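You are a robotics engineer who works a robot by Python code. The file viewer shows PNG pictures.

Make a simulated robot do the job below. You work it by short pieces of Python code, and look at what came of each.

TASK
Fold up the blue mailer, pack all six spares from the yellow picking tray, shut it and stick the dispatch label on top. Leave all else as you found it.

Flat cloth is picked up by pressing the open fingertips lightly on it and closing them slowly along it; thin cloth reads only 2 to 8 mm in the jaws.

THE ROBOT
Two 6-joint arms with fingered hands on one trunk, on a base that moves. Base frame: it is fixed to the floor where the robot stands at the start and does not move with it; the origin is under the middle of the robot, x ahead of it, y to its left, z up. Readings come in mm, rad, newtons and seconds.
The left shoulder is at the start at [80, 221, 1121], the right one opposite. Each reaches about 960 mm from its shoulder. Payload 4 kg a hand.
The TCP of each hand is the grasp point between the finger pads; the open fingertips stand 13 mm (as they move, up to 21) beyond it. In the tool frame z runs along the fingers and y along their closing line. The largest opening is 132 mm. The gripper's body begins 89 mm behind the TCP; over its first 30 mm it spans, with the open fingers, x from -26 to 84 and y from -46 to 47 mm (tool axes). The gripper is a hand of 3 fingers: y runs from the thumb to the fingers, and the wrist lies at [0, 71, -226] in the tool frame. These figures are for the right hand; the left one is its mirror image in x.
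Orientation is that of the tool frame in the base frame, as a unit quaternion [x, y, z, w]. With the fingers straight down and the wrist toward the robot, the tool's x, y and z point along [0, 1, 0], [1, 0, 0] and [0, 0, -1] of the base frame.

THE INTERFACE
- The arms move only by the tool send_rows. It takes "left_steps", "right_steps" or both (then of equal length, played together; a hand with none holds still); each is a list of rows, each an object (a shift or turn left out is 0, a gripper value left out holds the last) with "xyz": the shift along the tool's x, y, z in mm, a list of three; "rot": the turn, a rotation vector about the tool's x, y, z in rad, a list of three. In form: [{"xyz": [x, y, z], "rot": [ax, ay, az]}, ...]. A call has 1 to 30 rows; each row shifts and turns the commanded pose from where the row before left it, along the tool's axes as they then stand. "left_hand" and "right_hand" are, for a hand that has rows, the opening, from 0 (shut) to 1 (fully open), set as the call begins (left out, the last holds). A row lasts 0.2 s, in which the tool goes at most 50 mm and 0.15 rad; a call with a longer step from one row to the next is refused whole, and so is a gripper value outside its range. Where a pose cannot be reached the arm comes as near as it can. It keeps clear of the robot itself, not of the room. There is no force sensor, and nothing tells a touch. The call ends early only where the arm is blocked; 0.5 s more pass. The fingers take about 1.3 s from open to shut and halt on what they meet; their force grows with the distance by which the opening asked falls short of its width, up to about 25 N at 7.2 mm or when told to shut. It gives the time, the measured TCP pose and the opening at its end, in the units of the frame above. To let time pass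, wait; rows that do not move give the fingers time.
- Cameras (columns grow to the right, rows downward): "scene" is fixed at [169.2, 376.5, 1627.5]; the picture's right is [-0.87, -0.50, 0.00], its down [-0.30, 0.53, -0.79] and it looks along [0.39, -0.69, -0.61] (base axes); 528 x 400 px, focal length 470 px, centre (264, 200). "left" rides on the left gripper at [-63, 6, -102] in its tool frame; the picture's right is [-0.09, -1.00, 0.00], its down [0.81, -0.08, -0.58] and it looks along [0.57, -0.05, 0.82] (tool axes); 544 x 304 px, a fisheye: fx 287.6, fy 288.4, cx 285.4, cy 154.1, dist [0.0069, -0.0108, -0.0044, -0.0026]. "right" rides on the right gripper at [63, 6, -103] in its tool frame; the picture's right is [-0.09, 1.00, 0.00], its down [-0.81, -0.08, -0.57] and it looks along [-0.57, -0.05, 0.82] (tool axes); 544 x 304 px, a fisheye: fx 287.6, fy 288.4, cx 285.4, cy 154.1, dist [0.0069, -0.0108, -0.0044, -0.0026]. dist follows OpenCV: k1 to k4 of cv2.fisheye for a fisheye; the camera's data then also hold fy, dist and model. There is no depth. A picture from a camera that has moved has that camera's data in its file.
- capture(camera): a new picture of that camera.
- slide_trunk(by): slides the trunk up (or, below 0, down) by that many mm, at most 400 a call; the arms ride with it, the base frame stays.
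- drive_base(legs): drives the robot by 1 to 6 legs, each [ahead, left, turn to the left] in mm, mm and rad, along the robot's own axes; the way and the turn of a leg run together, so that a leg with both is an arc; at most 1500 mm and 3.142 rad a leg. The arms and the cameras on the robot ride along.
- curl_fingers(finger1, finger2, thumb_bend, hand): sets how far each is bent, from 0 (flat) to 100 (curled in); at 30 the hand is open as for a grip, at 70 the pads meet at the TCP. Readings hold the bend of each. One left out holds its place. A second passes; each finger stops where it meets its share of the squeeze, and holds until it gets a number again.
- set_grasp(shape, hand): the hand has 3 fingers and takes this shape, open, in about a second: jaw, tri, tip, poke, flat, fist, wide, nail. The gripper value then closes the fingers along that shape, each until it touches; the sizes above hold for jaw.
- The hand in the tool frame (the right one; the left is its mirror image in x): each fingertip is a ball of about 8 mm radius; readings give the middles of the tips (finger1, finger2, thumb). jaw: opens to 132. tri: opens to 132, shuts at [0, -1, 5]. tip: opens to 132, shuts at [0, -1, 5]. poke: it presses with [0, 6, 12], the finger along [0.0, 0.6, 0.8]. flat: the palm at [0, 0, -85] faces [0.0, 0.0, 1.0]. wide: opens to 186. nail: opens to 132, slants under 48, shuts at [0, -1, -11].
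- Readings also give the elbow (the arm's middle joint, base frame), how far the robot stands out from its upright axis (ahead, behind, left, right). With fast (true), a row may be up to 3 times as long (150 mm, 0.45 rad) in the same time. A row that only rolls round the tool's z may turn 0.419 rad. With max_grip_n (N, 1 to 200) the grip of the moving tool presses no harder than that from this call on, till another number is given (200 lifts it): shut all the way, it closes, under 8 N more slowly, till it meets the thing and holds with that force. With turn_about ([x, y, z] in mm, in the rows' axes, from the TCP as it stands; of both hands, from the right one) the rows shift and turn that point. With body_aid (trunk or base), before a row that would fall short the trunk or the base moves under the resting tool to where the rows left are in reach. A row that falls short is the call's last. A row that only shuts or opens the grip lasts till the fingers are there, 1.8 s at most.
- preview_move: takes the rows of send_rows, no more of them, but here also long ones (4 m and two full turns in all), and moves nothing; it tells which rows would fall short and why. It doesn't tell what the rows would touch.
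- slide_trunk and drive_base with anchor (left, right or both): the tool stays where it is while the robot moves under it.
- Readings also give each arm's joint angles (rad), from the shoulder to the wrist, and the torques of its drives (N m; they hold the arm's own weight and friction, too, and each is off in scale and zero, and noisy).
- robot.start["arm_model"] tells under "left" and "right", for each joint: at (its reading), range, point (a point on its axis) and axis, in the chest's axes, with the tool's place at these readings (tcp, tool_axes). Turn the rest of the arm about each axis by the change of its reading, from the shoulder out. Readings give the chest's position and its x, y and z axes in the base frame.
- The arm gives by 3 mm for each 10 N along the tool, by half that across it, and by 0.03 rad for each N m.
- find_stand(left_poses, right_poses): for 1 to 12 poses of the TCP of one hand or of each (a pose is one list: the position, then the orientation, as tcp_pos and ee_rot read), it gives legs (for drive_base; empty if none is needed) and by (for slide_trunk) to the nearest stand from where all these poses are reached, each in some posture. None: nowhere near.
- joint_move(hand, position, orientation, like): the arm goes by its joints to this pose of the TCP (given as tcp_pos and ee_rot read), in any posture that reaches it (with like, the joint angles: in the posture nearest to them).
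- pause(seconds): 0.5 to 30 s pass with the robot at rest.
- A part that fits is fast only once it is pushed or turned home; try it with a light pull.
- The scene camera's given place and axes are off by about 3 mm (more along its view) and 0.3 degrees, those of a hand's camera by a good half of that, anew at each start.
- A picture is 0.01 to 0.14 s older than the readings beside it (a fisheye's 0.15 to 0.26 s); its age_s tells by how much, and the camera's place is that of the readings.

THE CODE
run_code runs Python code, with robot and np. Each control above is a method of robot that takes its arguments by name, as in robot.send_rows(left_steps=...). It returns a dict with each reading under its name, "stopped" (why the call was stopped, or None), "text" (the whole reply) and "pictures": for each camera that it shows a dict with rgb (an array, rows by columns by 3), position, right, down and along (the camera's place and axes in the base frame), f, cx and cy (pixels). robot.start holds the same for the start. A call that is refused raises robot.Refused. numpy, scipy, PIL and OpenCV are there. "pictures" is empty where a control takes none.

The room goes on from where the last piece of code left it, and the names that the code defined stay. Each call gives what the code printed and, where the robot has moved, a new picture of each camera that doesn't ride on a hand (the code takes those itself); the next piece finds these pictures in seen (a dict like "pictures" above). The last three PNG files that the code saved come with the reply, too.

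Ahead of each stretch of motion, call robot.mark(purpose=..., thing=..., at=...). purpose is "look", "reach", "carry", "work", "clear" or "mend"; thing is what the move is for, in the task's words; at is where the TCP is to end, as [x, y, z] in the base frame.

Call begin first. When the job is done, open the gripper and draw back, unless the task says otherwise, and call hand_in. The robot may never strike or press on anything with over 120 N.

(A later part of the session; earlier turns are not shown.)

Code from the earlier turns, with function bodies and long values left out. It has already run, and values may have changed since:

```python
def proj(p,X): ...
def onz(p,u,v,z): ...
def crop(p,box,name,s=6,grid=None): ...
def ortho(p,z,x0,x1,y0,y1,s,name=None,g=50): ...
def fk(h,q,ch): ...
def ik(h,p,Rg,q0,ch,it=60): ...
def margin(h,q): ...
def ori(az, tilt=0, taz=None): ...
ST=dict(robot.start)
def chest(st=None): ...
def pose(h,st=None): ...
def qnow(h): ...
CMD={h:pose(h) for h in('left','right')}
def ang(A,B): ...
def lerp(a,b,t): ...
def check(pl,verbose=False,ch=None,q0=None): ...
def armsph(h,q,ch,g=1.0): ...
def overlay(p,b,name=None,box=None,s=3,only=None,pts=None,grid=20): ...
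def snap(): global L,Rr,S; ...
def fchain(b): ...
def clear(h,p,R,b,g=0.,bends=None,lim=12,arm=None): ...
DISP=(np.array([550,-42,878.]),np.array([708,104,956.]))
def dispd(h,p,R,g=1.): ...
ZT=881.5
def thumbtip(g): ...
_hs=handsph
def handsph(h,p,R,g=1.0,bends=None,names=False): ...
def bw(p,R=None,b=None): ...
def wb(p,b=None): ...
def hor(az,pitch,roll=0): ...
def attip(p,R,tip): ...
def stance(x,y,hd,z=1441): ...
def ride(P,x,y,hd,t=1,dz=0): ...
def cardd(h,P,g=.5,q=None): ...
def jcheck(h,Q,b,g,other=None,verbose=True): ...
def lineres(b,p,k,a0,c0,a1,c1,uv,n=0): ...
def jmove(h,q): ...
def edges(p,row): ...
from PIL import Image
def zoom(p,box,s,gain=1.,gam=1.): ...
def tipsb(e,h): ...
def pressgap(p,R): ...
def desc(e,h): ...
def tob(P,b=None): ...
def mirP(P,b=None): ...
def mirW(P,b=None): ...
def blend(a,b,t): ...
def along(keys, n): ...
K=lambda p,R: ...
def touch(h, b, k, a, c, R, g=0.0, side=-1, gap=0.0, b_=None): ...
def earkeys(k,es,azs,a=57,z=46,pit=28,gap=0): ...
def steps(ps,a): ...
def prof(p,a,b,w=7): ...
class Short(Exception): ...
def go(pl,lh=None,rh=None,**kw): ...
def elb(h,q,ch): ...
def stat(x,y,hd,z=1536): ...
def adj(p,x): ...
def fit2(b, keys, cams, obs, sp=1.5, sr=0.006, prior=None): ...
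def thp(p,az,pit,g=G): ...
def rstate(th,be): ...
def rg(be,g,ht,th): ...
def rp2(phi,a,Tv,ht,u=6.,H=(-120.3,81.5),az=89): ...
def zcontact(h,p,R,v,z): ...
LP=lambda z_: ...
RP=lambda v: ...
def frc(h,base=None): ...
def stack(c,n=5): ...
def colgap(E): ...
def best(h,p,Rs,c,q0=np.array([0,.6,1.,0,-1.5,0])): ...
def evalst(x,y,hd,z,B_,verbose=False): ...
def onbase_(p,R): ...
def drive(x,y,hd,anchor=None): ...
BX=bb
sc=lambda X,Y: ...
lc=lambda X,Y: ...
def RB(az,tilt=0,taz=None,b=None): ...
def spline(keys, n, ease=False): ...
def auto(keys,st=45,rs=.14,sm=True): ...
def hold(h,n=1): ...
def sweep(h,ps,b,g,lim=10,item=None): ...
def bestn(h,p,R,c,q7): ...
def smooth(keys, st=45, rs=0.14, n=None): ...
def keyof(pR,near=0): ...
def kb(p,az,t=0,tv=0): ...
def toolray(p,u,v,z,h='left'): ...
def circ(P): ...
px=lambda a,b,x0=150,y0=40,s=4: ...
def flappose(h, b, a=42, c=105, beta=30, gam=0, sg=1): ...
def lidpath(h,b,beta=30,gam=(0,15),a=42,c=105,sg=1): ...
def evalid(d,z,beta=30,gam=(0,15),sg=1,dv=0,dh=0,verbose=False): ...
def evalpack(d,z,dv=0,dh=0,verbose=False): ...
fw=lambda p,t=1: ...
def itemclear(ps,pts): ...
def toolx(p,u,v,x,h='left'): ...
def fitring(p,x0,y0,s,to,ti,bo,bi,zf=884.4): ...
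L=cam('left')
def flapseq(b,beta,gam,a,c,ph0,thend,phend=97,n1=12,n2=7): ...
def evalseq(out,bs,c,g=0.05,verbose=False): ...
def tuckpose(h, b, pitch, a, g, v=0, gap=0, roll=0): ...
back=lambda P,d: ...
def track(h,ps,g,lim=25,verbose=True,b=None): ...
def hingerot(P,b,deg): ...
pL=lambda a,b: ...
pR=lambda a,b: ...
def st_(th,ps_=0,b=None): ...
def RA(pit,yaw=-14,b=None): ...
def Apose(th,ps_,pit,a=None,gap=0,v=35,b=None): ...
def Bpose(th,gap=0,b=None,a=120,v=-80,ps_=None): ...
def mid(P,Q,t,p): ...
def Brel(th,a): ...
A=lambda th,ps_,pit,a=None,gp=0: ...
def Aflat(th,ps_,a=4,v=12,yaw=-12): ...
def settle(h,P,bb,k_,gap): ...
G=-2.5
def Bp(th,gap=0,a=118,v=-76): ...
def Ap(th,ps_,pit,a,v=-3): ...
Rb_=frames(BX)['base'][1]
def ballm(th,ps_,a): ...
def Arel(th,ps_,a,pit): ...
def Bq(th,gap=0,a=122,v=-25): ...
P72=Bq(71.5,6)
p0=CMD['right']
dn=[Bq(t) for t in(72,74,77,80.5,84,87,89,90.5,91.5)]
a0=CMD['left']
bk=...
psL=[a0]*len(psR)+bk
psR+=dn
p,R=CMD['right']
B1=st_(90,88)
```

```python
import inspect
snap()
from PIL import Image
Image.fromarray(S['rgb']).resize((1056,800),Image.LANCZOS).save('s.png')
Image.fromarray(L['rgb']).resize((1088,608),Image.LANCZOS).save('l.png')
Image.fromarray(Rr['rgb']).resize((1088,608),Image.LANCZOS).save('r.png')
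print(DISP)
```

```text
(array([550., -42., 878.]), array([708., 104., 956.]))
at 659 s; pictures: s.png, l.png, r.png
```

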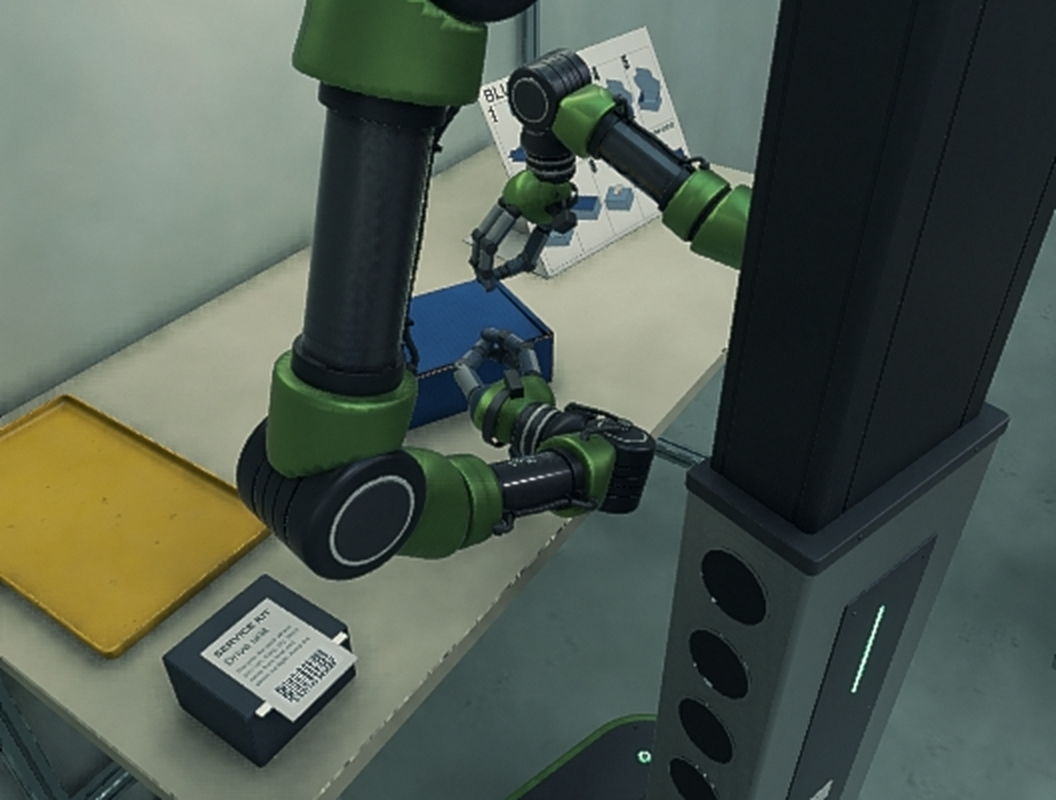

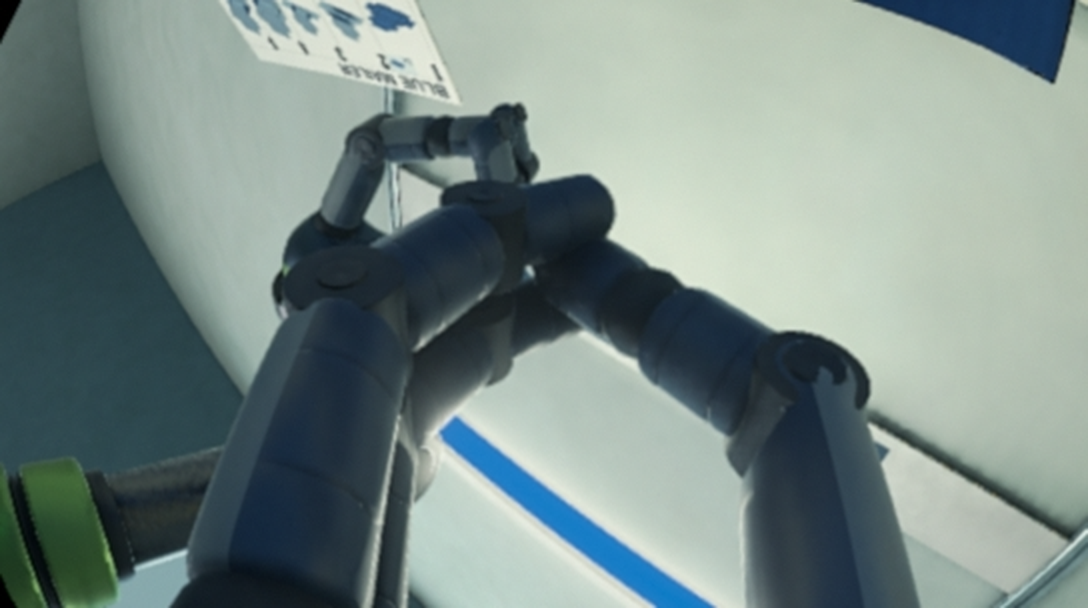

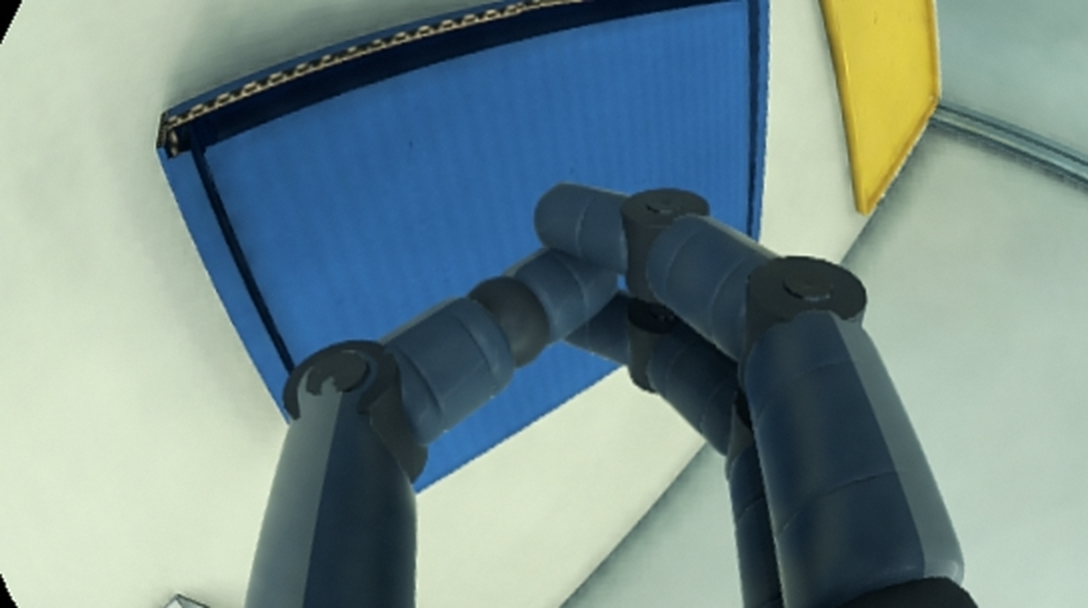

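```python
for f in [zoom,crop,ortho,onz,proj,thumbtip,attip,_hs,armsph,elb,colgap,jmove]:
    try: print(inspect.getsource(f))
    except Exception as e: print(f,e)
print(ST)
ims=[]
for i in range(6):
    r=robot.capture(camera='scene'); ims.append(r['pictures']['scene']['rgb'].astype(float))
Sm=dict(S);Sm['rgb']=np.mean(ims,0).astype(np.uint8)
crop(Sm,(70,275,195,395),'z.png',8,False)
```

```text
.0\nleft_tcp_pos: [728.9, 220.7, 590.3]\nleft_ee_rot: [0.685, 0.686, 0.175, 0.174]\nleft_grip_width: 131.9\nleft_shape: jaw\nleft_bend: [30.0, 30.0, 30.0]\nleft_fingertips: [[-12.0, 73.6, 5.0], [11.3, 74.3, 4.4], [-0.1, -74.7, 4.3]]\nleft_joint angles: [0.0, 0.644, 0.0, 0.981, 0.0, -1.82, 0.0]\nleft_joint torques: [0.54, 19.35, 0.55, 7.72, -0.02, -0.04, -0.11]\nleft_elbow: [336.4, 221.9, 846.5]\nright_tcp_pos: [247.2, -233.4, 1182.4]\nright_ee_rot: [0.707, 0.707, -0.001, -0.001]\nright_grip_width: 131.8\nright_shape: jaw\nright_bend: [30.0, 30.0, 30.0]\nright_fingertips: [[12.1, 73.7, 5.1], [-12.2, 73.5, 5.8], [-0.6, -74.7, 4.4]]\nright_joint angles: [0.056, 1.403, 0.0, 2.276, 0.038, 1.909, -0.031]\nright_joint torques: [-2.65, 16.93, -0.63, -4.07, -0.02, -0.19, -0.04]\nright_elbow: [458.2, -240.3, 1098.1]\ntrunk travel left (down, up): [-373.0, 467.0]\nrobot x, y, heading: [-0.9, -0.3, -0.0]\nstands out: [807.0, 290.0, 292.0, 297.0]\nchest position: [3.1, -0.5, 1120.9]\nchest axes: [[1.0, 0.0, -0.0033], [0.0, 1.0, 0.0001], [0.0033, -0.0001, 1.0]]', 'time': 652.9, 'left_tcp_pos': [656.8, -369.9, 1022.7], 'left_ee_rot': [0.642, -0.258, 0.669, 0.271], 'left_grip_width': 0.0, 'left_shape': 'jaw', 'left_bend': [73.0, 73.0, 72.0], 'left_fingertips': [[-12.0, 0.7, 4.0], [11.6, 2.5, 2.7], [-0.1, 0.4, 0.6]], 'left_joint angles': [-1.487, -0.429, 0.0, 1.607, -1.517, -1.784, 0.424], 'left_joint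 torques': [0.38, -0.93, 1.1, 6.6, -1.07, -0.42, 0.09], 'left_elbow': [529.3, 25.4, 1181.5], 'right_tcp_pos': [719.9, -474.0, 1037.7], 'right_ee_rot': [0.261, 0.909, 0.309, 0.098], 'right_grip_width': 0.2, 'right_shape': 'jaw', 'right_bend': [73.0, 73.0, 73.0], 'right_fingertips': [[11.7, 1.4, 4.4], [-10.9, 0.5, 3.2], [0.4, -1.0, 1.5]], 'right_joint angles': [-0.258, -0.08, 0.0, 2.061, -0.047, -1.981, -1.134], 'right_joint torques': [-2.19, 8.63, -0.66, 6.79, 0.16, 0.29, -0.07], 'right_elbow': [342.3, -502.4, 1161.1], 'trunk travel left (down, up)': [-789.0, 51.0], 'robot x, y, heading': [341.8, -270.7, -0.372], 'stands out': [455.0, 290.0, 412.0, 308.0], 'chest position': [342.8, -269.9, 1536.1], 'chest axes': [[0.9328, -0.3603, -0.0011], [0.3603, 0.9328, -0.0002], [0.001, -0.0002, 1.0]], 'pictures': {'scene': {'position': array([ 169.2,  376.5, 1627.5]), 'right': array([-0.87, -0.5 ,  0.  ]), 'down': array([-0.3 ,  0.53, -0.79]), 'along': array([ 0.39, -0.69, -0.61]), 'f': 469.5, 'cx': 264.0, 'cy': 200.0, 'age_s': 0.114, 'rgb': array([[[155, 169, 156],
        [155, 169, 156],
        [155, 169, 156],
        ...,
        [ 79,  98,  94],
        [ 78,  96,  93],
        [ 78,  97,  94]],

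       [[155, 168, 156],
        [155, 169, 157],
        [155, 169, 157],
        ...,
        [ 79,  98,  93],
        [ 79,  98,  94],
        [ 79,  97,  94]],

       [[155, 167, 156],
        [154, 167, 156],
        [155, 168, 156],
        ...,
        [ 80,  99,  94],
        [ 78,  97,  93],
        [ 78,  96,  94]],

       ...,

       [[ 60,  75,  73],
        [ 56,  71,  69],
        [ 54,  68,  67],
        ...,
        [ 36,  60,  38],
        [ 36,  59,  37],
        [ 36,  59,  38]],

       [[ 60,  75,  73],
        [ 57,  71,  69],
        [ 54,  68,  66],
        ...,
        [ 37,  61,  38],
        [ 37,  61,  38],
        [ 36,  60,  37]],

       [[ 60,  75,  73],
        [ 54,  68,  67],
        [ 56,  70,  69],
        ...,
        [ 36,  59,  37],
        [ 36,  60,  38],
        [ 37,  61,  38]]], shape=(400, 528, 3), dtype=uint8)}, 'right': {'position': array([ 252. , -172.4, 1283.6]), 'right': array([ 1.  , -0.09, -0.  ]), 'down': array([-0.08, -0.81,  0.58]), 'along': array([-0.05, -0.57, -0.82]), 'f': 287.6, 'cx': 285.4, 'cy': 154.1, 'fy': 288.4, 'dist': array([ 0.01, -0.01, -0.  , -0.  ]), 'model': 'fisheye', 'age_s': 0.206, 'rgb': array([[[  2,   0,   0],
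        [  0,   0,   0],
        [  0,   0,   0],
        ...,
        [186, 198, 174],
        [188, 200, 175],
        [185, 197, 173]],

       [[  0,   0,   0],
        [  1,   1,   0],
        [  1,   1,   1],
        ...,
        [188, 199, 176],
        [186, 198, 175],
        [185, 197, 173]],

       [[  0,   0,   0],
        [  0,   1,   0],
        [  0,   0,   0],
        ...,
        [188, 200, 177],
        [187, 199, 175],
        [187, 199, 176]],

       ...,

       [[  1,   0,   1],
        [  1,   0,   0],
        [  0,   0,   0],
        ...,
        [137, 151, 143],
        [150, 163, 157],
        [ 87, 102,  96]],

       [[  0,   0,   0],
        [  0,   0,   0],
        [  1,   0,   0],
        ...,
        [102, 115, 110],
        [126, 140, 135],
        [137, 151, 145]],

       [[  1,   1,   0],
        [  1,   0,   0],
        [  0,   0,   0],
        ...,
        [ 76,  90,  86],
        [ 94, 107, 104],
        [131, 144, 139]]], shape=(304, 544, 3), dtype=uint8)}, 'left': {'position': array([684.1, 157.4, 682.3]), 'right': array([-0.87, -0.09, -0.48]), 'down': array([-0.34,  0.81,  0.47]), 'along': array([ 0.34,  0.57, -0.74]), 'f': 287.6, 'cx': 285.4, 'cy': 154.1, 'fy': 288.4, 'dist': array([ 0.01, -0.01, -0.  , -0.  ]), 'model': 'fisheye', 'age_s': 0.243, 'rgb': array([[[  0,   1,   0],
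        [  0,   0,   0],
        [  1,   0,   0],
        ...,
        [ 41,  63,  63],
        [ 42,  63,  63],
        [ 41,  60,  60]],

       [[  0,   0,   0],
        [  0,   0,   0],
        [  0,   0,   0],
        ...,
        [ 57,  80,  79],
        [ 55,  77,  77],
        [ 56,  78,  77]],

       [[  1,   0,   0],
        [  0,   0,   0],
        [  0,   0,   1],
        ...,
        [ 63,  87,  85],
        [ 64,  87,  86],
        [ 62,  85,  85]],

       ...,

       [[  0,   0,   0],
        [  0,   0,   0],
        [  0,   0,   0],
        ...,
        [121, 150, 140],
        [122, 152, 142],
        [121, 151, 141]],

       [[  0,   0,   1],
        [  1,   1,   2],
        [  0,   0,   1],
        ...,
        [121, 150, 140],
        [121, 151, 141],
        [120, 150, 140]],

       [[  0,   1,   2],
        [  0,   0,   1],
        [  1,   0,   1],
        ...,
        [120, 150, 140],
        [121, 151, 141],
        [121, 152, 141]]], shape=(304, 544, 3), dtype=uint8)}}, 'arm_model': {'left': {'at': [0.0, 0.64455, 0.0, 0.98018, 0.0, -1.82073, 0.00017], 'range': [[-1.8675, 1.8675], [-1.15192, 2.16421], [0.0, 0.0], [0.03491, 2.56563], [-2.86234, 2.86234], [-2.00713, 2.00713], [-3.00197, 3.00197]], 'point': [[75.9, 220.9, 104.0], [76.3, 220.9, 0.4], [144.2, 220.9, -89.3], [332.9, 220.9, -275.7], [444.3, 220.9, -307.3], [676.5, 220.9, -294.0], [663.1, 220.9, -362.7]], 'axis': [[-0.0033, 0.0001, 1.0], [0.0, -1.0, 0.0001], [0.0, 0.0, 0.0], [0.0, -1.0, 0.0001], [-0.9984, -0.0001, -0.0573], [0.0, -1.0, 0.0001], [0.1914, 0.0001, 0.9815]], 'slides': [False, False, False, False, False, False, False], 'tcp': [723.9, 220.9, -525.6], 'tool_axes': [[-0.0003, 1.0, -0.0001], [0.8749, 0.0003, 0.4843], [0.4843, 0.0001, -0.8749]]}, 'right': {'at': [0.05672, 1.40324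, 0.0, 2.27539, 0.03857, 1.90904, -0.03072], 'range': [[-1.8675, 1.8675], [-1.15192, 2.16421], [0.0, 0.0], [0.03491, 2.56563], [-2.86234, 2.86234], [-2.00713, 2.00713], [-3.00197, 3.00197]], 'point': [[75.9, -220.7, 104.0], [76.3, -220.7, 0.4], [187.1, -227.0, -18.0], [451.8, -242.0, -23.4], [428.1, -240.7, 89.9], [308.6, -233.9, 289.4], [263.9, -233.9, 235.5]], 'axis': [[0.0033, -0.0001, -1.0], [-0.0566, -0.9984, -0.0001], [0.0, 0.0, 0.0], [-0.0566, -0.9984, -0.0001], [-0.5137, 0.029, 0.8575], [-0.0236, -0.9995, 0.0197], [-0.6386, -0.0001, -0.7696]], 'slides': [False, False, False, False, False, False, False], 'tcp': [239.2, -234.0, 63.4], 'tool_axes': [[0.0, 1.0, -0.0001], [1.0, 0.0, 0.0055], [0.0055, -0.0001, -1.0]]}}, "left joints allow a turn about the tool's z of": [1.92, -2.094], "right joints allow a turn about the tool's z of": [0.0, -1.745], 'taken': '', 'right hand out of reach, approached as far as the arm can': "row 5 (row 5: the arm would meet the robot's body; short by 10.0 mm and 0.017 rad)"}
at 664 s; pictures: z.png
```

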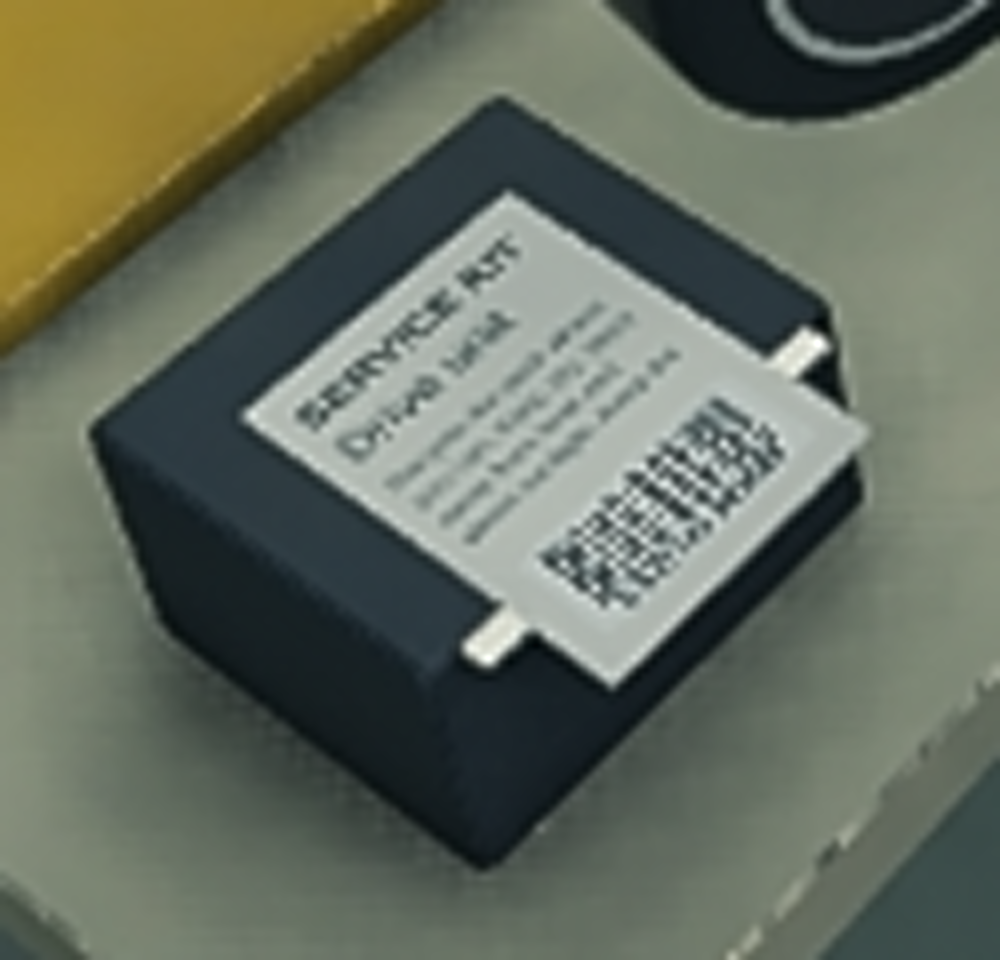

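```python
px=lambda x,y:(70+x/8-.5+.5,275+y/8-.5+.5)
bot={'B':(165,630),'C':(487,870),'D':(862,500)}
top={'A':(500,95),'B':(90,430),'C':(425,685),'D':(830,305)}
for k,v in bot.items():
    pb=onz(S,*px(*v),ZT) if True else None
    best=min(np.arange(930,975,.5),key=lambda z:np.linalg.norm(onz(S,*px(*top[k]),z)[:2]-pb[:2]))
    print(k,pb.round(1),best,onz(S,*px(*top[k]),best).round(1))
for z in (950,952,955):
    print(z,[onz(S,*px(*v),z).round(1) for v in [(508,190),(240,415),(613,692),(872,430),(475,655),(818,338)]])
```

```text
B [697.6  91.9 881.5] 954.5 [697.5  91.8 954.5]
C [592.5 100.4 881.5] 950.5 [592.8 101.1 950.5]
D [581.4 -15.4 881.5] 952.5 [580.8 -15.9 952.5]
950 [array([668.3,  -6.6, 950. ]), array([675.6,  70.7, 950. ]), array([558.6,  83. , 950. ]), array([553. ,   5.1, 950. ]), array([589.1,  90.5, 950. ]), array([578.9,  -8.7, 950. ])]
952 [array([666.9,  -5.5, 952. ]), array([674.1,  71.6, 952. ]), array([557.5,  83.9, 952. ]), array([551.8,   6.2, 952. ]), array([587.9,  91.4, 952. ]), array([577.7,  -7.6, 952. ])]
955 [array([664.6,  -3.8, 955. ]), array([671.8,  73. , 955. ]), array([555.8,  85.2, 955. ]), array([550.1,   7.8, 955. ]), array([586. ,  92.7, 955. ]), array([575.9,  -5.9, 955. ])]
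at 664 s; pictures: none, as the robot has not moved
```

```python
print(np.round(fchain(70),1),np.round(fchain(60),1),np.round(fchain(55),1))
print(BX)
```

```text
[[ 39. -44.]
 [ 22. -13.]
 [  8.   5.]] [[ 47.3 -46.5]
 [ 37.8 -13. ]
 [ 24.7   5. ]] [[ 50.5 -48. ]
 [ 45.  -14. ]
 [ 32.8   5. ]]
{'x': 781.3191028510037, 'y': -445.55774437341375, 'z': 882.8, 'yaw': -30.18129321329526, 'pitch': 0, 'roll': 0, 'F': 88.5, 'B': 88.78402497455588, 'FL': 90, 'FR': 90, 'BL': 90, 'BR': 90, 'lid': 72.5, 'DL': 89, 'DR': 89, 'T': 98.0, 'OL': 90, 'SL': 90, 'IL': 91, 'OR': 90, 'SR': 90, 'IR': 91}
at 664 s; pictures: none, as the robot has not moved
```

```python
BC=st_(90,88)
LZ=962.5
LAZ=-5.5
Ld=np.array([np.cos(np.radians(LAZ)),np.sin(np.radians(LAZ)),0])
LN=np.array([554.7,45,952.])
def Lpick(d=13,dz=0,pit=0):
    R=hor(LAZ,pit);return (LN+Ld*d+[0,0,dz]-R[:,2]*5,R)
def Lplace(al=22,gap=0,uf=62,v=0,ln=103):
    R=hor(BX['yaw'],al);far=bw((uf,v,LZ-BX['z']+gap));return (far-R[:,2]*(ln+5),R)
def Rpress(u,v,gap,az=88,tilt=38,taz=86):
    R=RB(az,tilt,taz);tip=bw((u,v,LZ-BX['z']+8+gap));return (tip-R@np.array([0,1,4.]),R)
res=[]
for x in (0,40,80,120,160):
  for y in (-260,-200,-140):
    for hd in (-21,-10,0):
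      for z in (1536,1440,1340):
        c=stance(x,y,hd,z);m=9;cg=999;ok=True;q=np.array([0,-.3,1.2,0,.6,0.])
        Q=[]
        for P in [Lpick(-50),Lpick(13),Lpick(0,60),Lplace(22,60),Lplace(22),(Lplace(22)[0]-60*hor(BX['yaw'],0)[:,2],Lplace(22)[1])]:
            q,e=ik('left',*P,q,c);Q.append(q)
            if e>1: ok=False;break
            m=min(m,margin('left',q));cg=min(cg,colgap(elb('left',q,c)))
        if ok: res.append((x,y,hd,z,round(m,2),round(cg),np.round([q_[4] for q_ in Q],2),np.round([q_[3] for q_ in Q],2)))
print(len(res))
for r_ in sorted(res,key=lambda r:-r[4])[:40]:print(r_)
```

```text
31
(40, -140, -10, 1536, np.float64(0.58), -13, array([-0.3 , -0.35, -0.5 , -1.08, -0.85, -1.03]), array([ 0.46,  0.26,  0.2 , -0.11, -0.13, -0.13]))
(80, -140, -10, 1536, np.float64(0.49), -28, array([-0.27, -0.31, -0.45, -1.16, -0.97, -1.09]), array([ 0.65,  0.31,  0.24, -0.13, -0.14, -0.15]))
(80, -140, 0, 1536, np.float64(0.48), 41, array([-0.26, -0.33, -0.48, -1.06, -0.8 , -1.02]), array([ 0.11,  0.06,  0.04, -0.12, -0.15, -0.14]))
(120, -140, 0, 1536, np.float64(0.48), 45, array([-0.2 , -0.29, -0.43, -1.14, -0.94, -1.08]), array([ 0.03,  0.01,  0.01, -0.14, -0.16, -0.16]))
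(0, -140, -10, 1440, np.float64(0.44), -9, array([-0.59, -0.65, -0.8 , -1.28, -1.1 , -1.26]), array([ 0.22,  0.14,  0.13, -0.08, -0.09, -0.09]))
(40, -140, 0, 1440, np.float64(0.44), 39, array([-0.57, -0.64, -0.79, -1.25, -1.07, -1.24]), array([ 0.07,  0.05,  0.04, -0.09, -0.1 , -0.1 ]))
(120, -140, -10, 1536, np.float64(0.4), -59, array([-0.3 , -0.27, -0.39, -1.22, -1.04, -1.13]), array([ 0.98,  0.39,  0.31, -0.15, -0.17, -0.18]))
(160, -140, 0, 1536, np.float64(0.4), 55, array([-0.15, -0.24, -0.37, -1.21, -1.02, -1.12]), array([-0.41, -0.1 , -0.08, -0.16, -0.18, -0.19]))
(0, -140, -21, 1440, np.float64(0.39), -70, array([-0.62, -0.64, -0.79, -1.39, -1.23, -1.33]), array([ 0.5 ,  0.32,  0.29, -0.08, -0.09, -0.09]))
(40, -140, -10, 1440, np.float64(0.38), -21, array([-0.53, -0.61, -0.76, -1.36, -1.2 , -1.32]), array([ 0.27,  0.16,  0.14, -0.1 , -0.1 , -0.11]))
(80, -140, 0, 1440, np.float64(0.37), 42, array([-0.51, -0.6 , -0.74, -1.34, -1.17, -1.3 ]), array([ 0.06,  0.03,  0.03, -0.11, -0.12, -0.12]))
(40, -140, -21, 1440, np.float64(0.33), -70, array([-0.63, -0.61, -0.75, -1.45, -1.29, -1.38]), array([ 0.66,  0.39,  0.36, -0.1 , -0.11, -0.12]))
(80, -140, -10, 1440, np.float64(0.33), -38, array([-0.48, -0.56, -0.69, -1.42, -1.27, -1.36]), array([ 0.36,  0.18,  0.16, -0.12, -0.12, -0.13]))
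(120, -140, 0, 1440, np.float64(0.32), 48, array([-0.43, -0.54, -0.68, -1.41, -1.25, -1.35]), array([ 0.02,  0.01,  0.01, -0.13, -0.14, -0.15]))
(80, -140, -21, 1440, np.float64(0.29), -70, array([-0.76, -0.59, -0.72, -1.5 , -1.34, -1.42]), array([ 0.87,  0.51,  0.48, -0.13, -0.13, -0.14]))
(120, -140, -10, 1440, np.float64(0.27), -70, array([-0.45, -0.49, -0.62, -1.48, -1.32, -1.4 ]), array([ 0.59,  0.21,  0.2 , -0.14, -0.15, -0.16]))
(0, -200, 0, 1340, np.float64(0.26), -4, array([-0.97, -0.99, -1.17, -1.5 , -1.36, -1.5 ]), array([ 0.33,  0.25,  0.24, -0.03, -0.03, -0.04]))
(160, -140, 0, 1440, np.float64(0.26), 59, array([-0.36, -0.48, -0.6 , -1.47, -1.31, -1.4 ]), array([-0.17, -0.05, -0.05, -0.15, -0.16, -0.17]))
(0, -140, 0, 1340, np.float64(0.25), 36, array([-0.9 , -0.96, -1.14, -1.39, -1.25, -1.43]), array([ 0.06,  0.04,  0.04, -0.07, -0.07, -0.08]))
(0, -140, 0, 1440, np.float64(0.24), 36, array([-0.62, -0.67, -0.83, -1.13, -0.82, -1.16]), array([ 0.08,  0.06,  0.05, -0.08, -0.09, -0.08]))
(160, -140, -10, 1440, np.float64(0.19), -43, array([-1.22, -0.43, -0.54, -1.53, -1.37, -1.44]), array([ 0.94,  0.29,  0.29, -0.17, -0.17, -0.19]))
(40, -200, 0, 1340, np.float64(0.18), -24, array([-0.94, -0.97, -1.15, -1.59, -1.45, -1.57]), array([ 0.39,  0.28,  0.27, -0.05, -0.05, -0.06]))
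(0, -140, -10, 1340, np.float64(0.17), -11, array([-0.86, -0.93, -1.11, -1.52, -1.38, -1.52]), array([ 0.16,  0.11,  0.1 , -0.08, -0.08, -0.08]))
(40, -140, 0, 1340, np.float64(0.17), 39, array([-0.84, -0.93, -1.1 , -1.49, -1.36, -1.5 ]), array([ 0.05,  0.04,  0.03, -0.09, -0.09, -0.1 ]))
(0, -140, -21, 1340, np.float64(0.11), -70, array([-0.86, -0.92, -1.09, -1.62, -1.49, -1.59]), array([ 0.37,  0.24,  0.23, -0.08, -0.08, -0.09]))
(40, -140, -10, 1340, np.float64(0.1), -25, array([-0.79, -0.89, -1.06, -1.6 , -1.46, -1.57]), array([ 0.19,  0.11,  0.11, -0.1 , -0.1 , -0.11]))
(80, -140, 0, 1340, np.float64(0.09), 42, array([-0.77, -0.88, -1.05, -1.58, -1.44, -1.56]), array([ 0.04,  0.02,  0.02, -0.11, -0.11, -0.12]))
(120, -140, -21, 1440, np.float64(0.08), -70, array([-1.3 , -0.61, -0.76, -1.54, -1.39, -1.45]), array([ 0.91,  0.7 ,  0.68, -0.15, -0.15, -0.17]))
(40, -140, -21, 1340, np.float64(0.05), -70, array([-0.84, -0.87, -1.03, -1.69, -1.55, -1.64]), array([ 0.5 ,  0.29,  0.28, -0.1 , -0.1 , -0.11]))
(80, -140, -10, 1340, np.float64(0.04), -44, array([-0.71, -0.83, -0.99, -1.66, -1.52, -1.62]), array([ 0.25,  0.13,  0.12, -0.12, -0.12, -0.13]))
(120, -140, 0, 1340, np.float64(0.03), 49, array([-0.68, -0.81, -0.97, -1.64, -1.51, -1.61]), array([ 0.01,  0.  ,  0.  , -0.13, -0.13, -0.14]))
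at 664 s; pictures: none, as the robot has not moved
```

```python
for stn in [(120,-140,0),(150,-140,0),(150,-130,-2),(170,-130,0)]:
    c=stance(*stn,1536)
    print(stn)
    q=np.array([0,-.3,1.2,0,-.3,0.])
    for P in [Lpick(-50),Lpick(13),Lpick(-10,50),Lplace(22,60),Lplace(22)]:
        q,e=ik('left',*P,q,c);print('  L',q.round(2),round(e,1),round(colgap(elb('left',q,c))))
    for az,tl,tz in [(88,38,86),(90,20,90),(90,0,90),(90,15,45),(135,15,0),(180,10,0),(180,0,0),(-90,20,90),(-120,20,60),(-150,15,30),(-180,15,0)]:
        o=[]
        for u,v in [(50,0),(-45,28)]:
            P=Rpress(u,v,0,az,tl,tz);q,e=ik('right',*P,np.array([0,.3,1.0,0,-1.4,-1.1 if az>0 else 1]),c);o.append((q.round(2),round(e,1)))
        print('  R',az,tl,tz,o)
```

```text
(120, -140, 0)
  L [-0.09 -0.67  1.74  0.03 -0.2  -0.04] 0.0 49
  L [-0.09 -0.53  1.69  0.01 -0.29 -0.01] 0.1 45
  L [-0.09 -0.64  1.9   0.01 -0.39 -0.01] 0.0 49
  L [-0.81  0.55  1.06 -0.14 -1.14  0.31] 0.0 225
  L [-0.81  0.59  0.81 -0.16 -0.94  0.35] 0.0 233
  R 88 38 86 [(array([ 0.3 ,  0.7 ,  0.74, -0.04, -1.43, -1.29]), np.float64(0.0)), (array([ 0.21,  0.39,  1.26, -0.04, -1.64, -1.21]), np.float64(0.0))]
  R 90 20 90 [(array([ 0.19,  0.85,  0.5 , -0.33, -1.48, -1.18]), np.float64(0.0)), (array([ 0.09,  0.5 ,  1.14, -0.32, -1.78, -1.17]), np.float64(0.0))]
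  R 90 0 90 [(array([ 0.07,  0.82,  0.59, -0.6 , -1.72, -1.11]), np.float64(25.2)), (array([-0.04,  0.65,  0.84, -0.6 , -1.87, -1.07]), np.float64(0.0))]
  R 90 15 45 [(array([ 0.1 ,  0.7 ,  0.77, -0.54, -1.55, -1.05]), np.float64(0.0)), (array([-0.02,  0.44,  1.22, -0.53, -1.77, -1.04]), np.float64(0.0))]
  R 135 15 0 [(array([ 0.02,  0.53,  1.  , -0.86, -1.2 , -1.59]), np.float64(0.0)), (array([-0.12,  0.32,  1.33, -0.86, -1.38, -1.58]), np.float64(0.0))]
  R 180 10 0 [(array([ 0.1 ,  0.44,  1.15, -0.45, -0.82, -2.54]), np.float64(0.0)), (array([-0.04,  0.23,  1.46, -0.52, -0.97, -2.44]), np.float64(0.0))]
  R 180 0 0 [(array([ 0.13,  0.56,  1.  , -0.32, -0.93, -2.64]), np.float64(0.0)), (array([ 0.  ,  0.33,  1.37, -0.37, -1.1 , -2.55]), np.float64(0.0))]
  R -90 20 90 [(array([ 0.4 ,  0.75,  0.56,  1.08, -1.33,  1.4 ]), np.float64(0.0)), (array([ 0.32,  0.37,  1.19,  1.04, -1.39,  1.67]), np.float64(0.0))]
  R -120 20 60 [(array([ 0.34,  0.44,  1.08,  0.94, -0.95,  1.93]), np.float64(0.0)), (array([ 0.24,  0.18,  1.46,  0.83, -0.94,  2.12]), np.float64(0.0))]
  R -150 15 30 [(array([ 0.21,  0.37,  1.23,  0.27, -0.67,  2.8 ]), np.float64(0.0)), (array([ 0.08,  0.14,  1.54,  0.1 , -0.73,  3.  ]), np.float64(7.0))]
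  R -180 15 0 [(array([ 0.07,  0.45,  1.17, -0.53, -0.79,  3.  ]), np.float64(253.4)), (array([-0.08,  0.26,  1.46, -0.61, -0.95,  3.  ]), np.float64(281.8))]
(150, -140, 0)
  L [-0.14 -0.73  1.76 -0.21 -0.16  0.24] 0.1 62
  L [-0.12 -0.6   1.72 -0.06 -0.25  0.07] 0.0 52
  L [-0.12 -0.72  1.93 -0.06 -0.34  0.07] 0.0 57
  L [-0.85  0.48  1.17 -0.16 -1.19  0.35] 0.0 204
  L [-0.85  0.51  0.95 -0.17 -1.    0.38] 0.0 210
  R 88 38 86 [(array([ 0.31,  0.57,  0.96, -0.04, -1.53, -1.31]), np.float64(0.0)), (array([ 0.22,  0.3 ,  1.39, -0.04, -1.69, -1.22]), np.float64(0.0))]
  R 90 20 90 [(array([ 0.2 ,  0.68,  0.83, -0.33, -1.62, -1.24]), np.float64(0.0)), (array([ 0.09,  0.4 ,  1.28, -0.33, -1.83, -1.2 ]), np.float64(0.0))]
  R 90 0 90 [(array([ 0.08,  0.93,  0.32, -0.62, -1.6 , -1.03]), np.float64(0.0)), (array([-0.04,  0.53,  1.05, -0.62, -1.93, -1.12]), np.float64(0.0))]
  R 90 15 45 [(array([ 0.11,  0.58,  0.99, -0.54, -1.63, -1.1 ]), np.float64(0.0)), (array([-0.02,  0.34,  1.36, -0.54, -1.81, -1.06]), np.float64(0.0))]
  R 135 15 0 [(array([ 0.02,  0.42,  1.17, -0.84, -1.24, -1.64]), np.float64(0.0)), (array([-0.13,  0.23,  1.45, -0.86, -1.41, -1.61]), np.float64(0.0))]
  R 180 10 0 [(array([ 0.11,  0.35,  1.29, -0.43, -0.86, -2.57]), np.float64(0.0)), (array([-0.04,  0.15,  1.57, -0.51, -1.  , -2.45]), np.float64(0.0))]
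  R 180 0 0 [(array([ 0.13,  0.46,  1.17, -0.3 , -0.99, -2.67]), np.float64(0.0)), (array([ 0.  ,  0.24,  1.49, -0.36, -1.13, -2.56]), np.float64(0.0))]
  R -90 20 90 [(array([ 0.42,  0.6 ,  0.83,  1.06, -1.4 ,  1.5 ]), np.float64(0.0)), (array([ 0.34,  0.29,  1.32,  1.03, -1.43,  1.7 ]), np.float64(0.0))]
  R -120 20 60 [(array([ 0.36,  0.35,  1.22,  0.92, -0.99,  1.97]), np.float64(0.0)), (array([ 0.26,  0.1 ,  1.56,  0.83, -0.97,  2.13]), np.float64(0.0))]
  R -150 15 30 [(array([ 0.22,  0.28,  1.36,  0.28, -0.72,  2.8 ]), np.float64(0.0)), (array([ 0.09,  0.06,  1.64,  0.1 , -0.75,  3.  ]), np.float64(5.1))]
  R -180 15 0 [(array([ 0.08,  0.35,  1.31, -0.5 , -0.82,  3.  ]), np.float64(240.6)), (array([-0.08,  0.18,  1.57, -0.6 , -0.98,  3.  ]), np.float64(277.0))]
(150, -130, -2)
  L [-0.3  -0.75  1.76 -0.85 -0.24  0.99] 0.0 97
  L [-0.16 -0.61  1.72 -0.29 -0.26  0.34] 0.0 60
  L [-0.18 -0.73  1.93 -0.28 -0.35  0.34] 0.0 71
  L [-0.83  0.48  1.17 -0.17 -1.19  0.37] 0.0 207
  L [-0.83  0.51  0.95 -0.18 -1.01  0.4 ] 0.0 213
  R 88 38 86 [(array([ 0.29,  0.61,  0.9 , -0.04, -1.5 , -1.32]), np.float64(0.0)), (array([ 0.19,  0.33,  1.35, -0.04, -1.67, -1.23]), np.float64(0.0))]
  R 90 20 90 [(array([ 0.17,  0.72,  0.75, -0.33, -1.59, -1.24]), np.float64(0.0)), (array([ 0.07,  0.43,  1.24, -0.33, -1.81, -1.2 ]), np.float64(0.0))]
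  R 90 0 90 [(array([ 0.05,  0.97,  0.24, -0.61, -1.56, -1.01]), np.float64(73.1)), (array([-0.06,  0.56,  1.  , -0.62, -1.91, -1.12]), np.float64(0.0))]
  R 90 15 45 [(array([ 0.09,  0.61,  0.93, -0.54, -1.6 , -1.1 ]), np.float64(0.0)), (array([-0.04,  0.37,  1.32, -0.54, -1.79, -1.07]), np.float64(0.0))]
  R 135 15 0 [(array([ 0.  ,  0.45,  1.12, -0.84, -1.22, -1.64]), np.float64(0.0)), (array([-0.15,  0.25,  1.42, -0.86, -1.39, -1.61]), np.float64(0.0))]
  R 180 10 0 [(array([ 0.08,  0.37,  1.25, -0.42, -0.85, -2.58]), np.float64(0.0)), (array([-0.06,  0.17,  1.54, -0.5 , -0.98, -2.47]), np.float64(0.0))]
  R 180 0 0 [(array([ 0.11,  0.49,  1.12, -0.29, -0.97, -2.68]), np.float64(0.0)), (array([-0.02,  0.26,  1.46, -0.36, -1.12, -2.58]), np.float64(0.0))]
  R -90 20 90 [(array([ 0.39,  0.64,  0.74,  1.06, -1.39,  1.47]), np.float64(0.0)), (array([ 0.31,  0.32,  1.28,  1.04, -1.43,  1.68]), np.float64(0.0))]
  R -120 20 60 [(array([ 0.34,  0.38,  1.18,  0.94, -0.99,  1.95]), np.float64(0.0)), (array([ 0.24,  0.13,  1.53,  0.84, -0.98,  2.11]), np.float64(0.0))]
  R -150 15 30 [(array([ 0.2 ,  0.31,  1.32,  0.29, -0.71,  2.78]), np.float64(0.0)), (array([ 0.07,  0.09,  1.62,  0.12, -0.75,  2.99]), np.float64(0.0))]
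  R -180 15 0 [(array([ 0.06,  0.37,  1.28, -0.5 , -0.81,  3.  ]), np.float64(238.2)), (array([-0.1 ,  0.19,  1.55, -0.59, -0.96,  3.  ]), np.float64(272.7))]
(170, -130, 0)
  L [-0.53 -0.77  1.76 -1.1  -0.37  1.36] 0.0 149
  L [-0.25 -0.64  1.73 -0.46 -0.26  0.55] 0.0 78
  L [-0.29 -0.76  1.94 -0.45 -0.35  0.55] 0.0 97
  L [-0.89  0.46  1.2  -0.18 -1.21  0.39] 0.0 195
  L [-0.89  0.49  0.99 -0.19 -1.02  0.42] 0.0 199
  R 88 38 86 [(array([ 0.34,  0.52,  1.06, -0.04, -1.56, -1.34]), np.float64(0.0)), (array([ 0.25,  0.25,  1.46, -0.04, -1.7 , -1.25]), np.float64(0.1))]
  R 90 20 90 [(array([ 0.22,  0.61,  0.95, -0.33, -1.67, -1.28]), np.float64(0.0)), (array([ 0.11,  0.35,  1.37, -0.33, -1.85, -1.23]), np.float64(0.0))]
  R 90 0 90 [(array([ 0.09,  0.75,  0.66, -0.63, -1.72, -1.14]), np.float64(0.0)), (array([-0.03,  0.47,  1.16, -0.63, -1.96, -1.16]), np.float64(0.0))]
  R 90 15 45 [(array([ 0.13,  0.51,  1.1 , -0.54, -1.66, -1.15]), np.float64(0.0)), (array([ 0.  ,  0.29,  1.44, -0.54, -1.82, -1.1 ]), np.float64(0.0))]
  R 135 15 0 [(array([ 0.04,  0.36,  1.26, -0.83, -1.25, -1.68]), np.float64(0.0)), (array([-0.11,  0.17,  1.52, -0.85, -1.41, -1.63]), np.float64(0.0))]
  R 180 10 0 [(array([ 0.13,  0.29,  1.37, -0.4 , -0.88, -2.62]), np.float64(0.0)), (array([-0.02,  0.09,  1.64, -0.49, -1.  , -2.48]), np.float64(0.1))]
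  R 180 0 0 [(array([ 0.16,  0.4 ,  1.26, -0.28, -1.02, -2.71]), np.float64(0.0)), (array([ 0.02,  0.19,  1.56, -0.35, -1.14, -2.59]), np.float64(0.0))]
  R -90 20 90 [(array([ 0.45,  0.54,  0.93,  1.05, -1.45,  1.52]), np.float64(0.0)), (array([ 0.37,  0.24,  1.38,  1.04, -1.46,  1.7 ]), np.float64(0.0))]
  R -120 20 60 [(array([ 0.4 ,  0.3 ,  1.29,  0.93, -1.03,  1.96]), np.float64(0.0)), (array([ 0.3 ,  0.06,  1.62,  0.85, -1.  ,  2.11]), np.float64(0.0))]
  R -150 15 30 [(array([ 0.25,  0.23,  1.43,  0.31, -0.74,  2.77]), np.float64(0.0)), (array([ 0.12,  0.01,  1.7 ,  0.14, -0.76,  2.98]), np.float64(0.0))]
  R -180 15 0 [(array([ 0.1 ,  0.29,  1.4 , -0.47, -0.83,  3.  ]), np.float64(226.3)), (array([-0.06,  0.12,  1.64, -0.58, -0.98,  3.  ]), np.float64(267.5))]
at 664 s; pictures: none, as the robot has not moved
```

```python
stn=(125,-140,0);c=stance(*stn,1536)
for t in np.linspace(0,1,5):
    for h in('left','right'):
        P=ride(CMD[h],*stn,t);print(h,P[0].round(),'disp %.0f'%dispd(h,*P,0),clear(h,*P,BC,0,lim=60),end=' | ')
    print()
q0=qnow('left');q1,e=ik('left',*Lpick(-45,0,3),np.array([0,-.5,1.7,0,-.3,0.]),c);print(q1)
for t in np.linspace(0,1,13):
    q=q0+(q1-q0)*t;p,R,pts,_=fk('left',q,c);print(p.round(),R[:,2].round(2),R[:,1].round(2),'col %.0f disp %.0f'%(colgap(elb('left',q,c)),dispd('left',p,R,.3)),clear('left',p,R,BC,.3,lim=60),pts[4].round())
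```

```text
left [ 659. -371. 1024.] disp 194 ['table:cam 55'] | right [ 722. -471. 1038.] disp 420 [] | 
left [ 612. -308. 1024.] disp 163 ['table:cam 55'] | right [ 685. -402. 1038.] disp 354 [] | 
left [ 563. -245. 1024.] disp 135 [] | right [ 644. -332. 1038.] disp 286 [] | 
left [ 511. -182. 1024.] disp 114 [] | right [ 600. -261. 1038.] disp 220 [] | 
left [ 456. -118. 1024.] disp 121 [] | right [ 552. -188. 1038.] disp 155 [] | 
[-0.09 -0.68  1.79  0.01 -0.29 -0.01]
[ 452. -123. 1024.] [ 0.92 -0.39  0.05] [-0.39 -0.92  0.  ] col 186 disp 112 [] [ 217. -101. 1014.]
[ 470. -100.  984.] [ 0.93 -0.34 -0.11] [-0.34 -0.94  0.06] col 183 disp 70 [] [ 236.  -89. 1015.]
[479. -78. 948.] [ 0.92 -0.3  -0.26] [-0.28 -0.95  0.14] col 179 disp 52 [] [ 252.  -76. 1016.]
[480. -59. 915.] [ 0.88 -0.28 -0.37] [-0.2  -0.95  0.24] col 174 disp 52 [] [ 266.  -62. 1017.]
[476. -44. 890.] [ 0.84 -0.28 -0.46] [-0.12 -0.93  0.35] col 167 disp 58 [] [ 278.  -46. 1018.]
[471. -35. 872.] [ 0.81 -0.3  -0.51] [-0.03 -0.88  0.47] col 159 disp 62 [] [ 287.  -30. 1020.]
[467. -30. 862.] [ 0.79 -0.32 -0.53] [ 0.06 -0.81  0.59] col 149 disp 63 [] [ 293.  -14. 1022.]
[465. -27. 860.] [ 0.79 -0.35 -0.51] [ 0.14 -0.7   0.7 ] col 138 disp 62 [] [ 297.    2. 1023.]
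[469. -23. 866.] [ 0.81 -0.36 -0.46] [ 0.19 -0.57  0.8 ] col 126 disp 57 [] [ 299.   18. 1025.]
[476. -16. 880.] [ 0.86 -0.35 -0.38] [ 0.21 -0.43  0.88] col 110 disp 50 [] [ 298.   33. 1027.]
[486.  -2. 900.] [ 0.91 -0.3  -0.28] [ 0.2  -0.27  0.94] col 93 disp 41 [] [ 295.   47. 1030.]
[497.  19. 924.] [ 0.96 -0.22 -0.17] [ 0.14 -0.13  0.98] col 72 disp 33 [] [ 290.   60. 1032.]
[505.  50. 952.] [ 0.99 -0.1  -0.05] [ 0.05 -0.01  1.  ] col 50 disp 34 [] [ 284.   71. 1035.]
at 664 s; pictures: none, as the robot has not moved
```

```python
def sim(h,ps,c,q,g,lim=40):
    for i,P in enumerate(ps):
        q,e=ik(h,*P,q,c);print(i,P[0].round(),q.round(2),round(e),'col %.0f disp %.0f card %.0f'%(colgap(elb(h,q,c)),dispd(h,*P,g),cardd(h,P,g,(q,c))),clear(h,*P,BC,g,lim=lim))
    return q
PL0=ride(CMD['left'],*stn);PR0=ride(CMD['right'],*stn)
PRE=Lpick(-35,0,2)
k1=(Lpick(-70,22,6)[0]+[0,-18,0],lerp(PL0,Lpick(-70,22,6),.9)[1])
psL=spline([PL0,k1,PRE],13);print(steps(psL,PL0));sim('left',psL,c,qnow('left'),.3)
HOV=Rpress(50,-75,75,90,30,90)
psR=along([PR0,HOV],13);print(steps(psR,PR0));sim('right',psR,c,qnow('right'),0)
```

```text
(np.float64(29.1), np.float64(0.123))
0 [ 458. -105. 1020.] [-1.45 -0.46  1.64 -1.45 -1.73  0.53] 0 col 192 disp 97 card 711 []
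1 [ 460.  -92. 1015.] [-1.43 -0.48  1.66 -1.38 -1.7   0.63] 0 col 197 disp 88 card 720 []
2 [ 463.  -79. 1011.] [-1.41 -0.51  1.69 -1.32 -1.66  0.73] 0 col 203 disp 80 card 730 []
3 [ 465.  -66. 1007.] [-1.38 -0.53  1.71 -1.27 -1.6   0.83] 0 col 208 disp 74 card 740 []
4 [ 467.  -53. 1003.] [-1.34 -0.56  1.74 -1.21 -1.53  0.92] 0 col 212 disp 70 card 751 []
5 [469. -40. 999.] [-1.29 -0.59  1.77 -1.17 -1.45  0.99] 0 col 216 disp 67 card 762 []
6 [471. -27. 994.] [-1.23 -0.62  1.8  -1.13 -1.35  1.06] 0 col 218 disp 64 card 773 []
7 [473. -14. 990.] [-1.14 -0.66  1.82 -1.1  -1.22  1.11] 0 col 216 disp 61 card 785 []
8 [476.  -1. 985.] [-1.02 -0.68  1.84 -1.07 -1.07  1.14] 0 col 209 disp 59 card 796 []
9 [480.  12. 980.] [-0.85 -0.71  1.86 -1.03 -0.88  1.13] 0 col 193 disp 57 card 808 []
10 [484.  24. 975.] [-0.63 -0.73  1.86 -0.94 -0.65  1.02] 0 col 161 disp 53 card 820 []
11 [493.  37. 967.] [-0.35 -0.72  1.85 -0.66 -0.42  0.7 ] 0 col 107 disp 45 card 831 []
12 [515.  49. 952.] [-0.09 -0.65  1.77  0.01 -0.28 -0.01] 0 col 50 disp 23 card 829 []
(np.float64(32.3), np.float64(0.028))
0 [ 570. -215. 1039.] [-0.2  -0.03  2.01 -0.05 -1.98 -1.17] 0 col 118 disp 179 card 542 []
1 [ 588. -242. 1040.] [-0.12  0.    1.98 -0.06 -1.99 -1.22] 0 col 130 disp 204 card 515 []
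2 [ 606. -269. 1041.] [-0.05  0.04  1.94 -0.07 -1.99 -1.27] 0 col 144 disp 229 card 487 []
3 [ 624. -296. 1042.] [ 0.01  0.08  1.89 -0.08 -1.99 -1.31] 0 col 161 disp 254 card 460 []
4 [ 642. -323. 1042.] [ 0.07  0.13  1.83 -0.09 -1.98 -1.35] 0 col 179 disp 279 card 432 []
5 [ 660. -350. 1043.] [ 0.12  0.18  1.77 -0.11 -1.97 -1.38] 0 col 198 disp 305 card 405 []
6 [ 678. -377. 1044.] [ 0.17  0.24  1.7  -0.12 -1.96 -1.41] 0 col 218 disp 331 card 377 []
7 [ 696. -404. 1045.] [ 0.21  0.3   1.63 -0.13 -1.94 -1.43] 0 col 239 disp 357 card 348 []
8 [ 714. -430. 1045.] [ 0.25  0.36  1.54 -0.14 -1.92 -1.44] 0 col 261 disp 382 card 320 []
9 [ 732. -457. 1046.] [ 0.28  0.42  1.45 -0.15 -1.89 -1.45] 0 col 283 disp 408 card 292 []
10 [ 750. -484. 1047.] [ 0.32  0.49  1.34 -0.16 -1.85 -1.46] 0 col 306 disp 435 card 264 []
11 [ 767. -511. 1048.] [ 0.35  0.56  1.22 -0.17 -1.81 -1.46] 0 col 329 disp 463 card 236 []
12 [ 785. -538. 1048.] [ 0.37  0.65  1.08 -0.18 -1.76 -1.45] 0 col 353 disp 491 card 208 []
at 664 s; pictures: none, as the robot has not moved
```

```python
robot.mark(purpose='reach',thing='dispatch label',at=[float(x) for x in Lpick(13)[0].round()])
drive(*stn);print(ST['robot x, y, heading'],ST['chest position'])
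for h in('left','right'):print(h,pose(h)[0],CMD[h][0].round(1),np.degrees(ang(pose(h)[1],CMD[h][1])).round(2),qnow(h))
```

```text
['time: 667.7', 'trunk travel left (down, up): [-789.0, 51.0]', 'robot x, y, heading: [101.6, -182.1, -0.001]', 'stands out: [456.0, 290.0, 412.0, 308.0]']
left tcp [ 436.3 -161.9 1022.6] dev [ 3.2 -1.5 -1.1] rotdev [-0.007, -0.004, 0.006] grip 0.0 q [-1.49 -0.43  1.61 -1.52 -1.78  0.42]
right tcp [ 531.3 -234.5 1039.7] dev [ 2.5 -3.5  1.2] rotdev [-0.002, 0.005, 0.006] grip 0.2 q [-0.26 -0.08  2.06 -0.05 -1.98 -1.13]
[101.6, -182.1, -0.001] [106.7, -181.8, 1536.1]
left [ 436.3 -161.9 1022.6] [ 433.1 -160.4 1023.7] 0.56 [-1.49 -0.43  1.61 -1.52 -1.78  0.42]
right [ 531.3 -234.5 1039.7] [ 528.8 -231.  1038.5] 0.46 [-0.26 -0.08  2.06 -0.05 -1.98 -1.13]
at 668 s; pictures: scene
```

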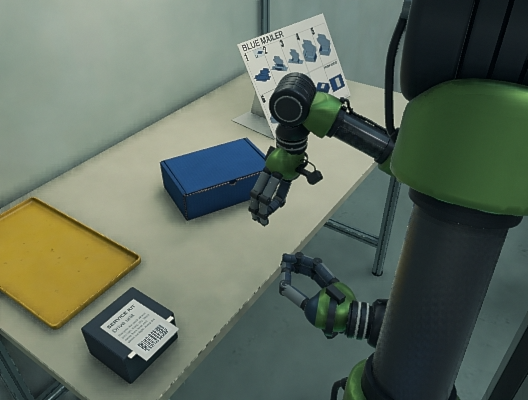

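```python
c=chest()
for dz in (0,-60,-120):
  c2=(c[0]+[0,0,dz],c[1]);print(dz)
  q=np.array([-.2,-.6,1.7,-.3,-.4,0.3])
  for P in [Lpick(-35,0,2),Lpick(13),Lpick(-10,50),Lplace(22,60),Lplace(22)]:
    q,e=ik('left',*P,q,c2);print('  L',q.round(2),round(e,1),round(colgap(elb('left',q,c2))),elb('left',q,c2).round())
  for u,v in [(50,0),(-45,28),(55,28)]:
    P=Rpress(u,v,0,90,34,90);q,e=ik('right',*P,np.array([0,.3,1.0,0,-1.4,-1.1]),c2);print('  R',q.round(2),round(e,1))
snap();overlay(S,BC,'z.png',(140,110,300,240),6)
```

```text
0
  L [ 0.27 -0.6   1.75  0.69 -0.44 -0.9 ] 0.0 -18 [ -98.  172. -330.]
  L [ 0.17 -0.49  1.67  0.57 -0.38 -0.71] 0.0 7 [ -65.  197. -348.]
  L [ 0.21 -0.6   1.89  0.52 -0.49 -0.67] 0.0 -7 [-100.  183. -330.]
  L [-0.75  0.49  1.16 -0.11 -1.18  0.23] 0.0 221 [ 231.   79. -313.]
  L [-0.75  0.51  0.94 -0.12 -0.98  0.26] 0.0 227 [ 237.   73. -307.]
  R [ 0.21  0.76  0.64 -0.1  -1.44 -1.24] 0.0
  R [ 0.11  0.45  1.19 -0.1  -1.68 -1.16] 0.0
  R [ 0.18  0.87  0.43 -0.1  -1.34 -1.19] 0.0
-60
  L [ 0.27 -0.67  1.97  0.53 -0.56 -0.71] 0.0 -24 [-120.  166. -317.]
  L [ 0.17 -0.56  1.9   0.41 -0.52 -0.54] 0.0 3 [ -87.  193. -338.]
  L [ 0.21 -0.65  2.09  0.41 -0.63 -0.54] 0.0 -10 [-117.  180. -321.]
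  L [-0.75  0.5   1.32 -0.1  -1.34  0.21] 0.0 223 [ 233.   77. -310.]
  L [-0.75  0.49  1.16 -0.11 -1.18  0.23] 0.0 221 [ 231.   79. -313.]
  R [ 0.21  0.72  0.91 -0.1  -1.66 -1.26] 0.0
  R [ 0.11  0.45  1.35 -0.1  -1.85 -1.18] 0.0
  R [ 0.18  0.78  0.8  -0.1  -1.61 -1.22] 0.0
-120
  L [ 0.27 -0.72  2.17  0.43 -0.69 -0.6 ] 0.0 -28 [-135.  162. -306.]
  L [ 0.17 -0.6   2.1   0.33 -0.67 -0.43] 0.0 1 [-101.  191. -331.]
  L [ 0.21 -0.68  2.28  0.34 -0.78 -0.45] 0.0 -12 [-125.  178. -315.]
  L [-0.75  0.54  1.44 -0.1  -1.5   0.2 ] 0.0 232 [ 242.   69. -302.]
  L [-0.75  0.5   1.32 -0.1  -1.34  0.21] 0.0 223 [ 233.   77. -310.]
  R [ 0.21  0.72  1.07 -0.1  -1.83 -1.28] 0.0
  R [ 0.11  0.49  1.48 -0.11 -2.01 -1.19] 0.0
  R [ 0.18  0.77  0.98 -0.1  -1.79 -1.24] 0.0
at 672 s; pictures: z.png
```

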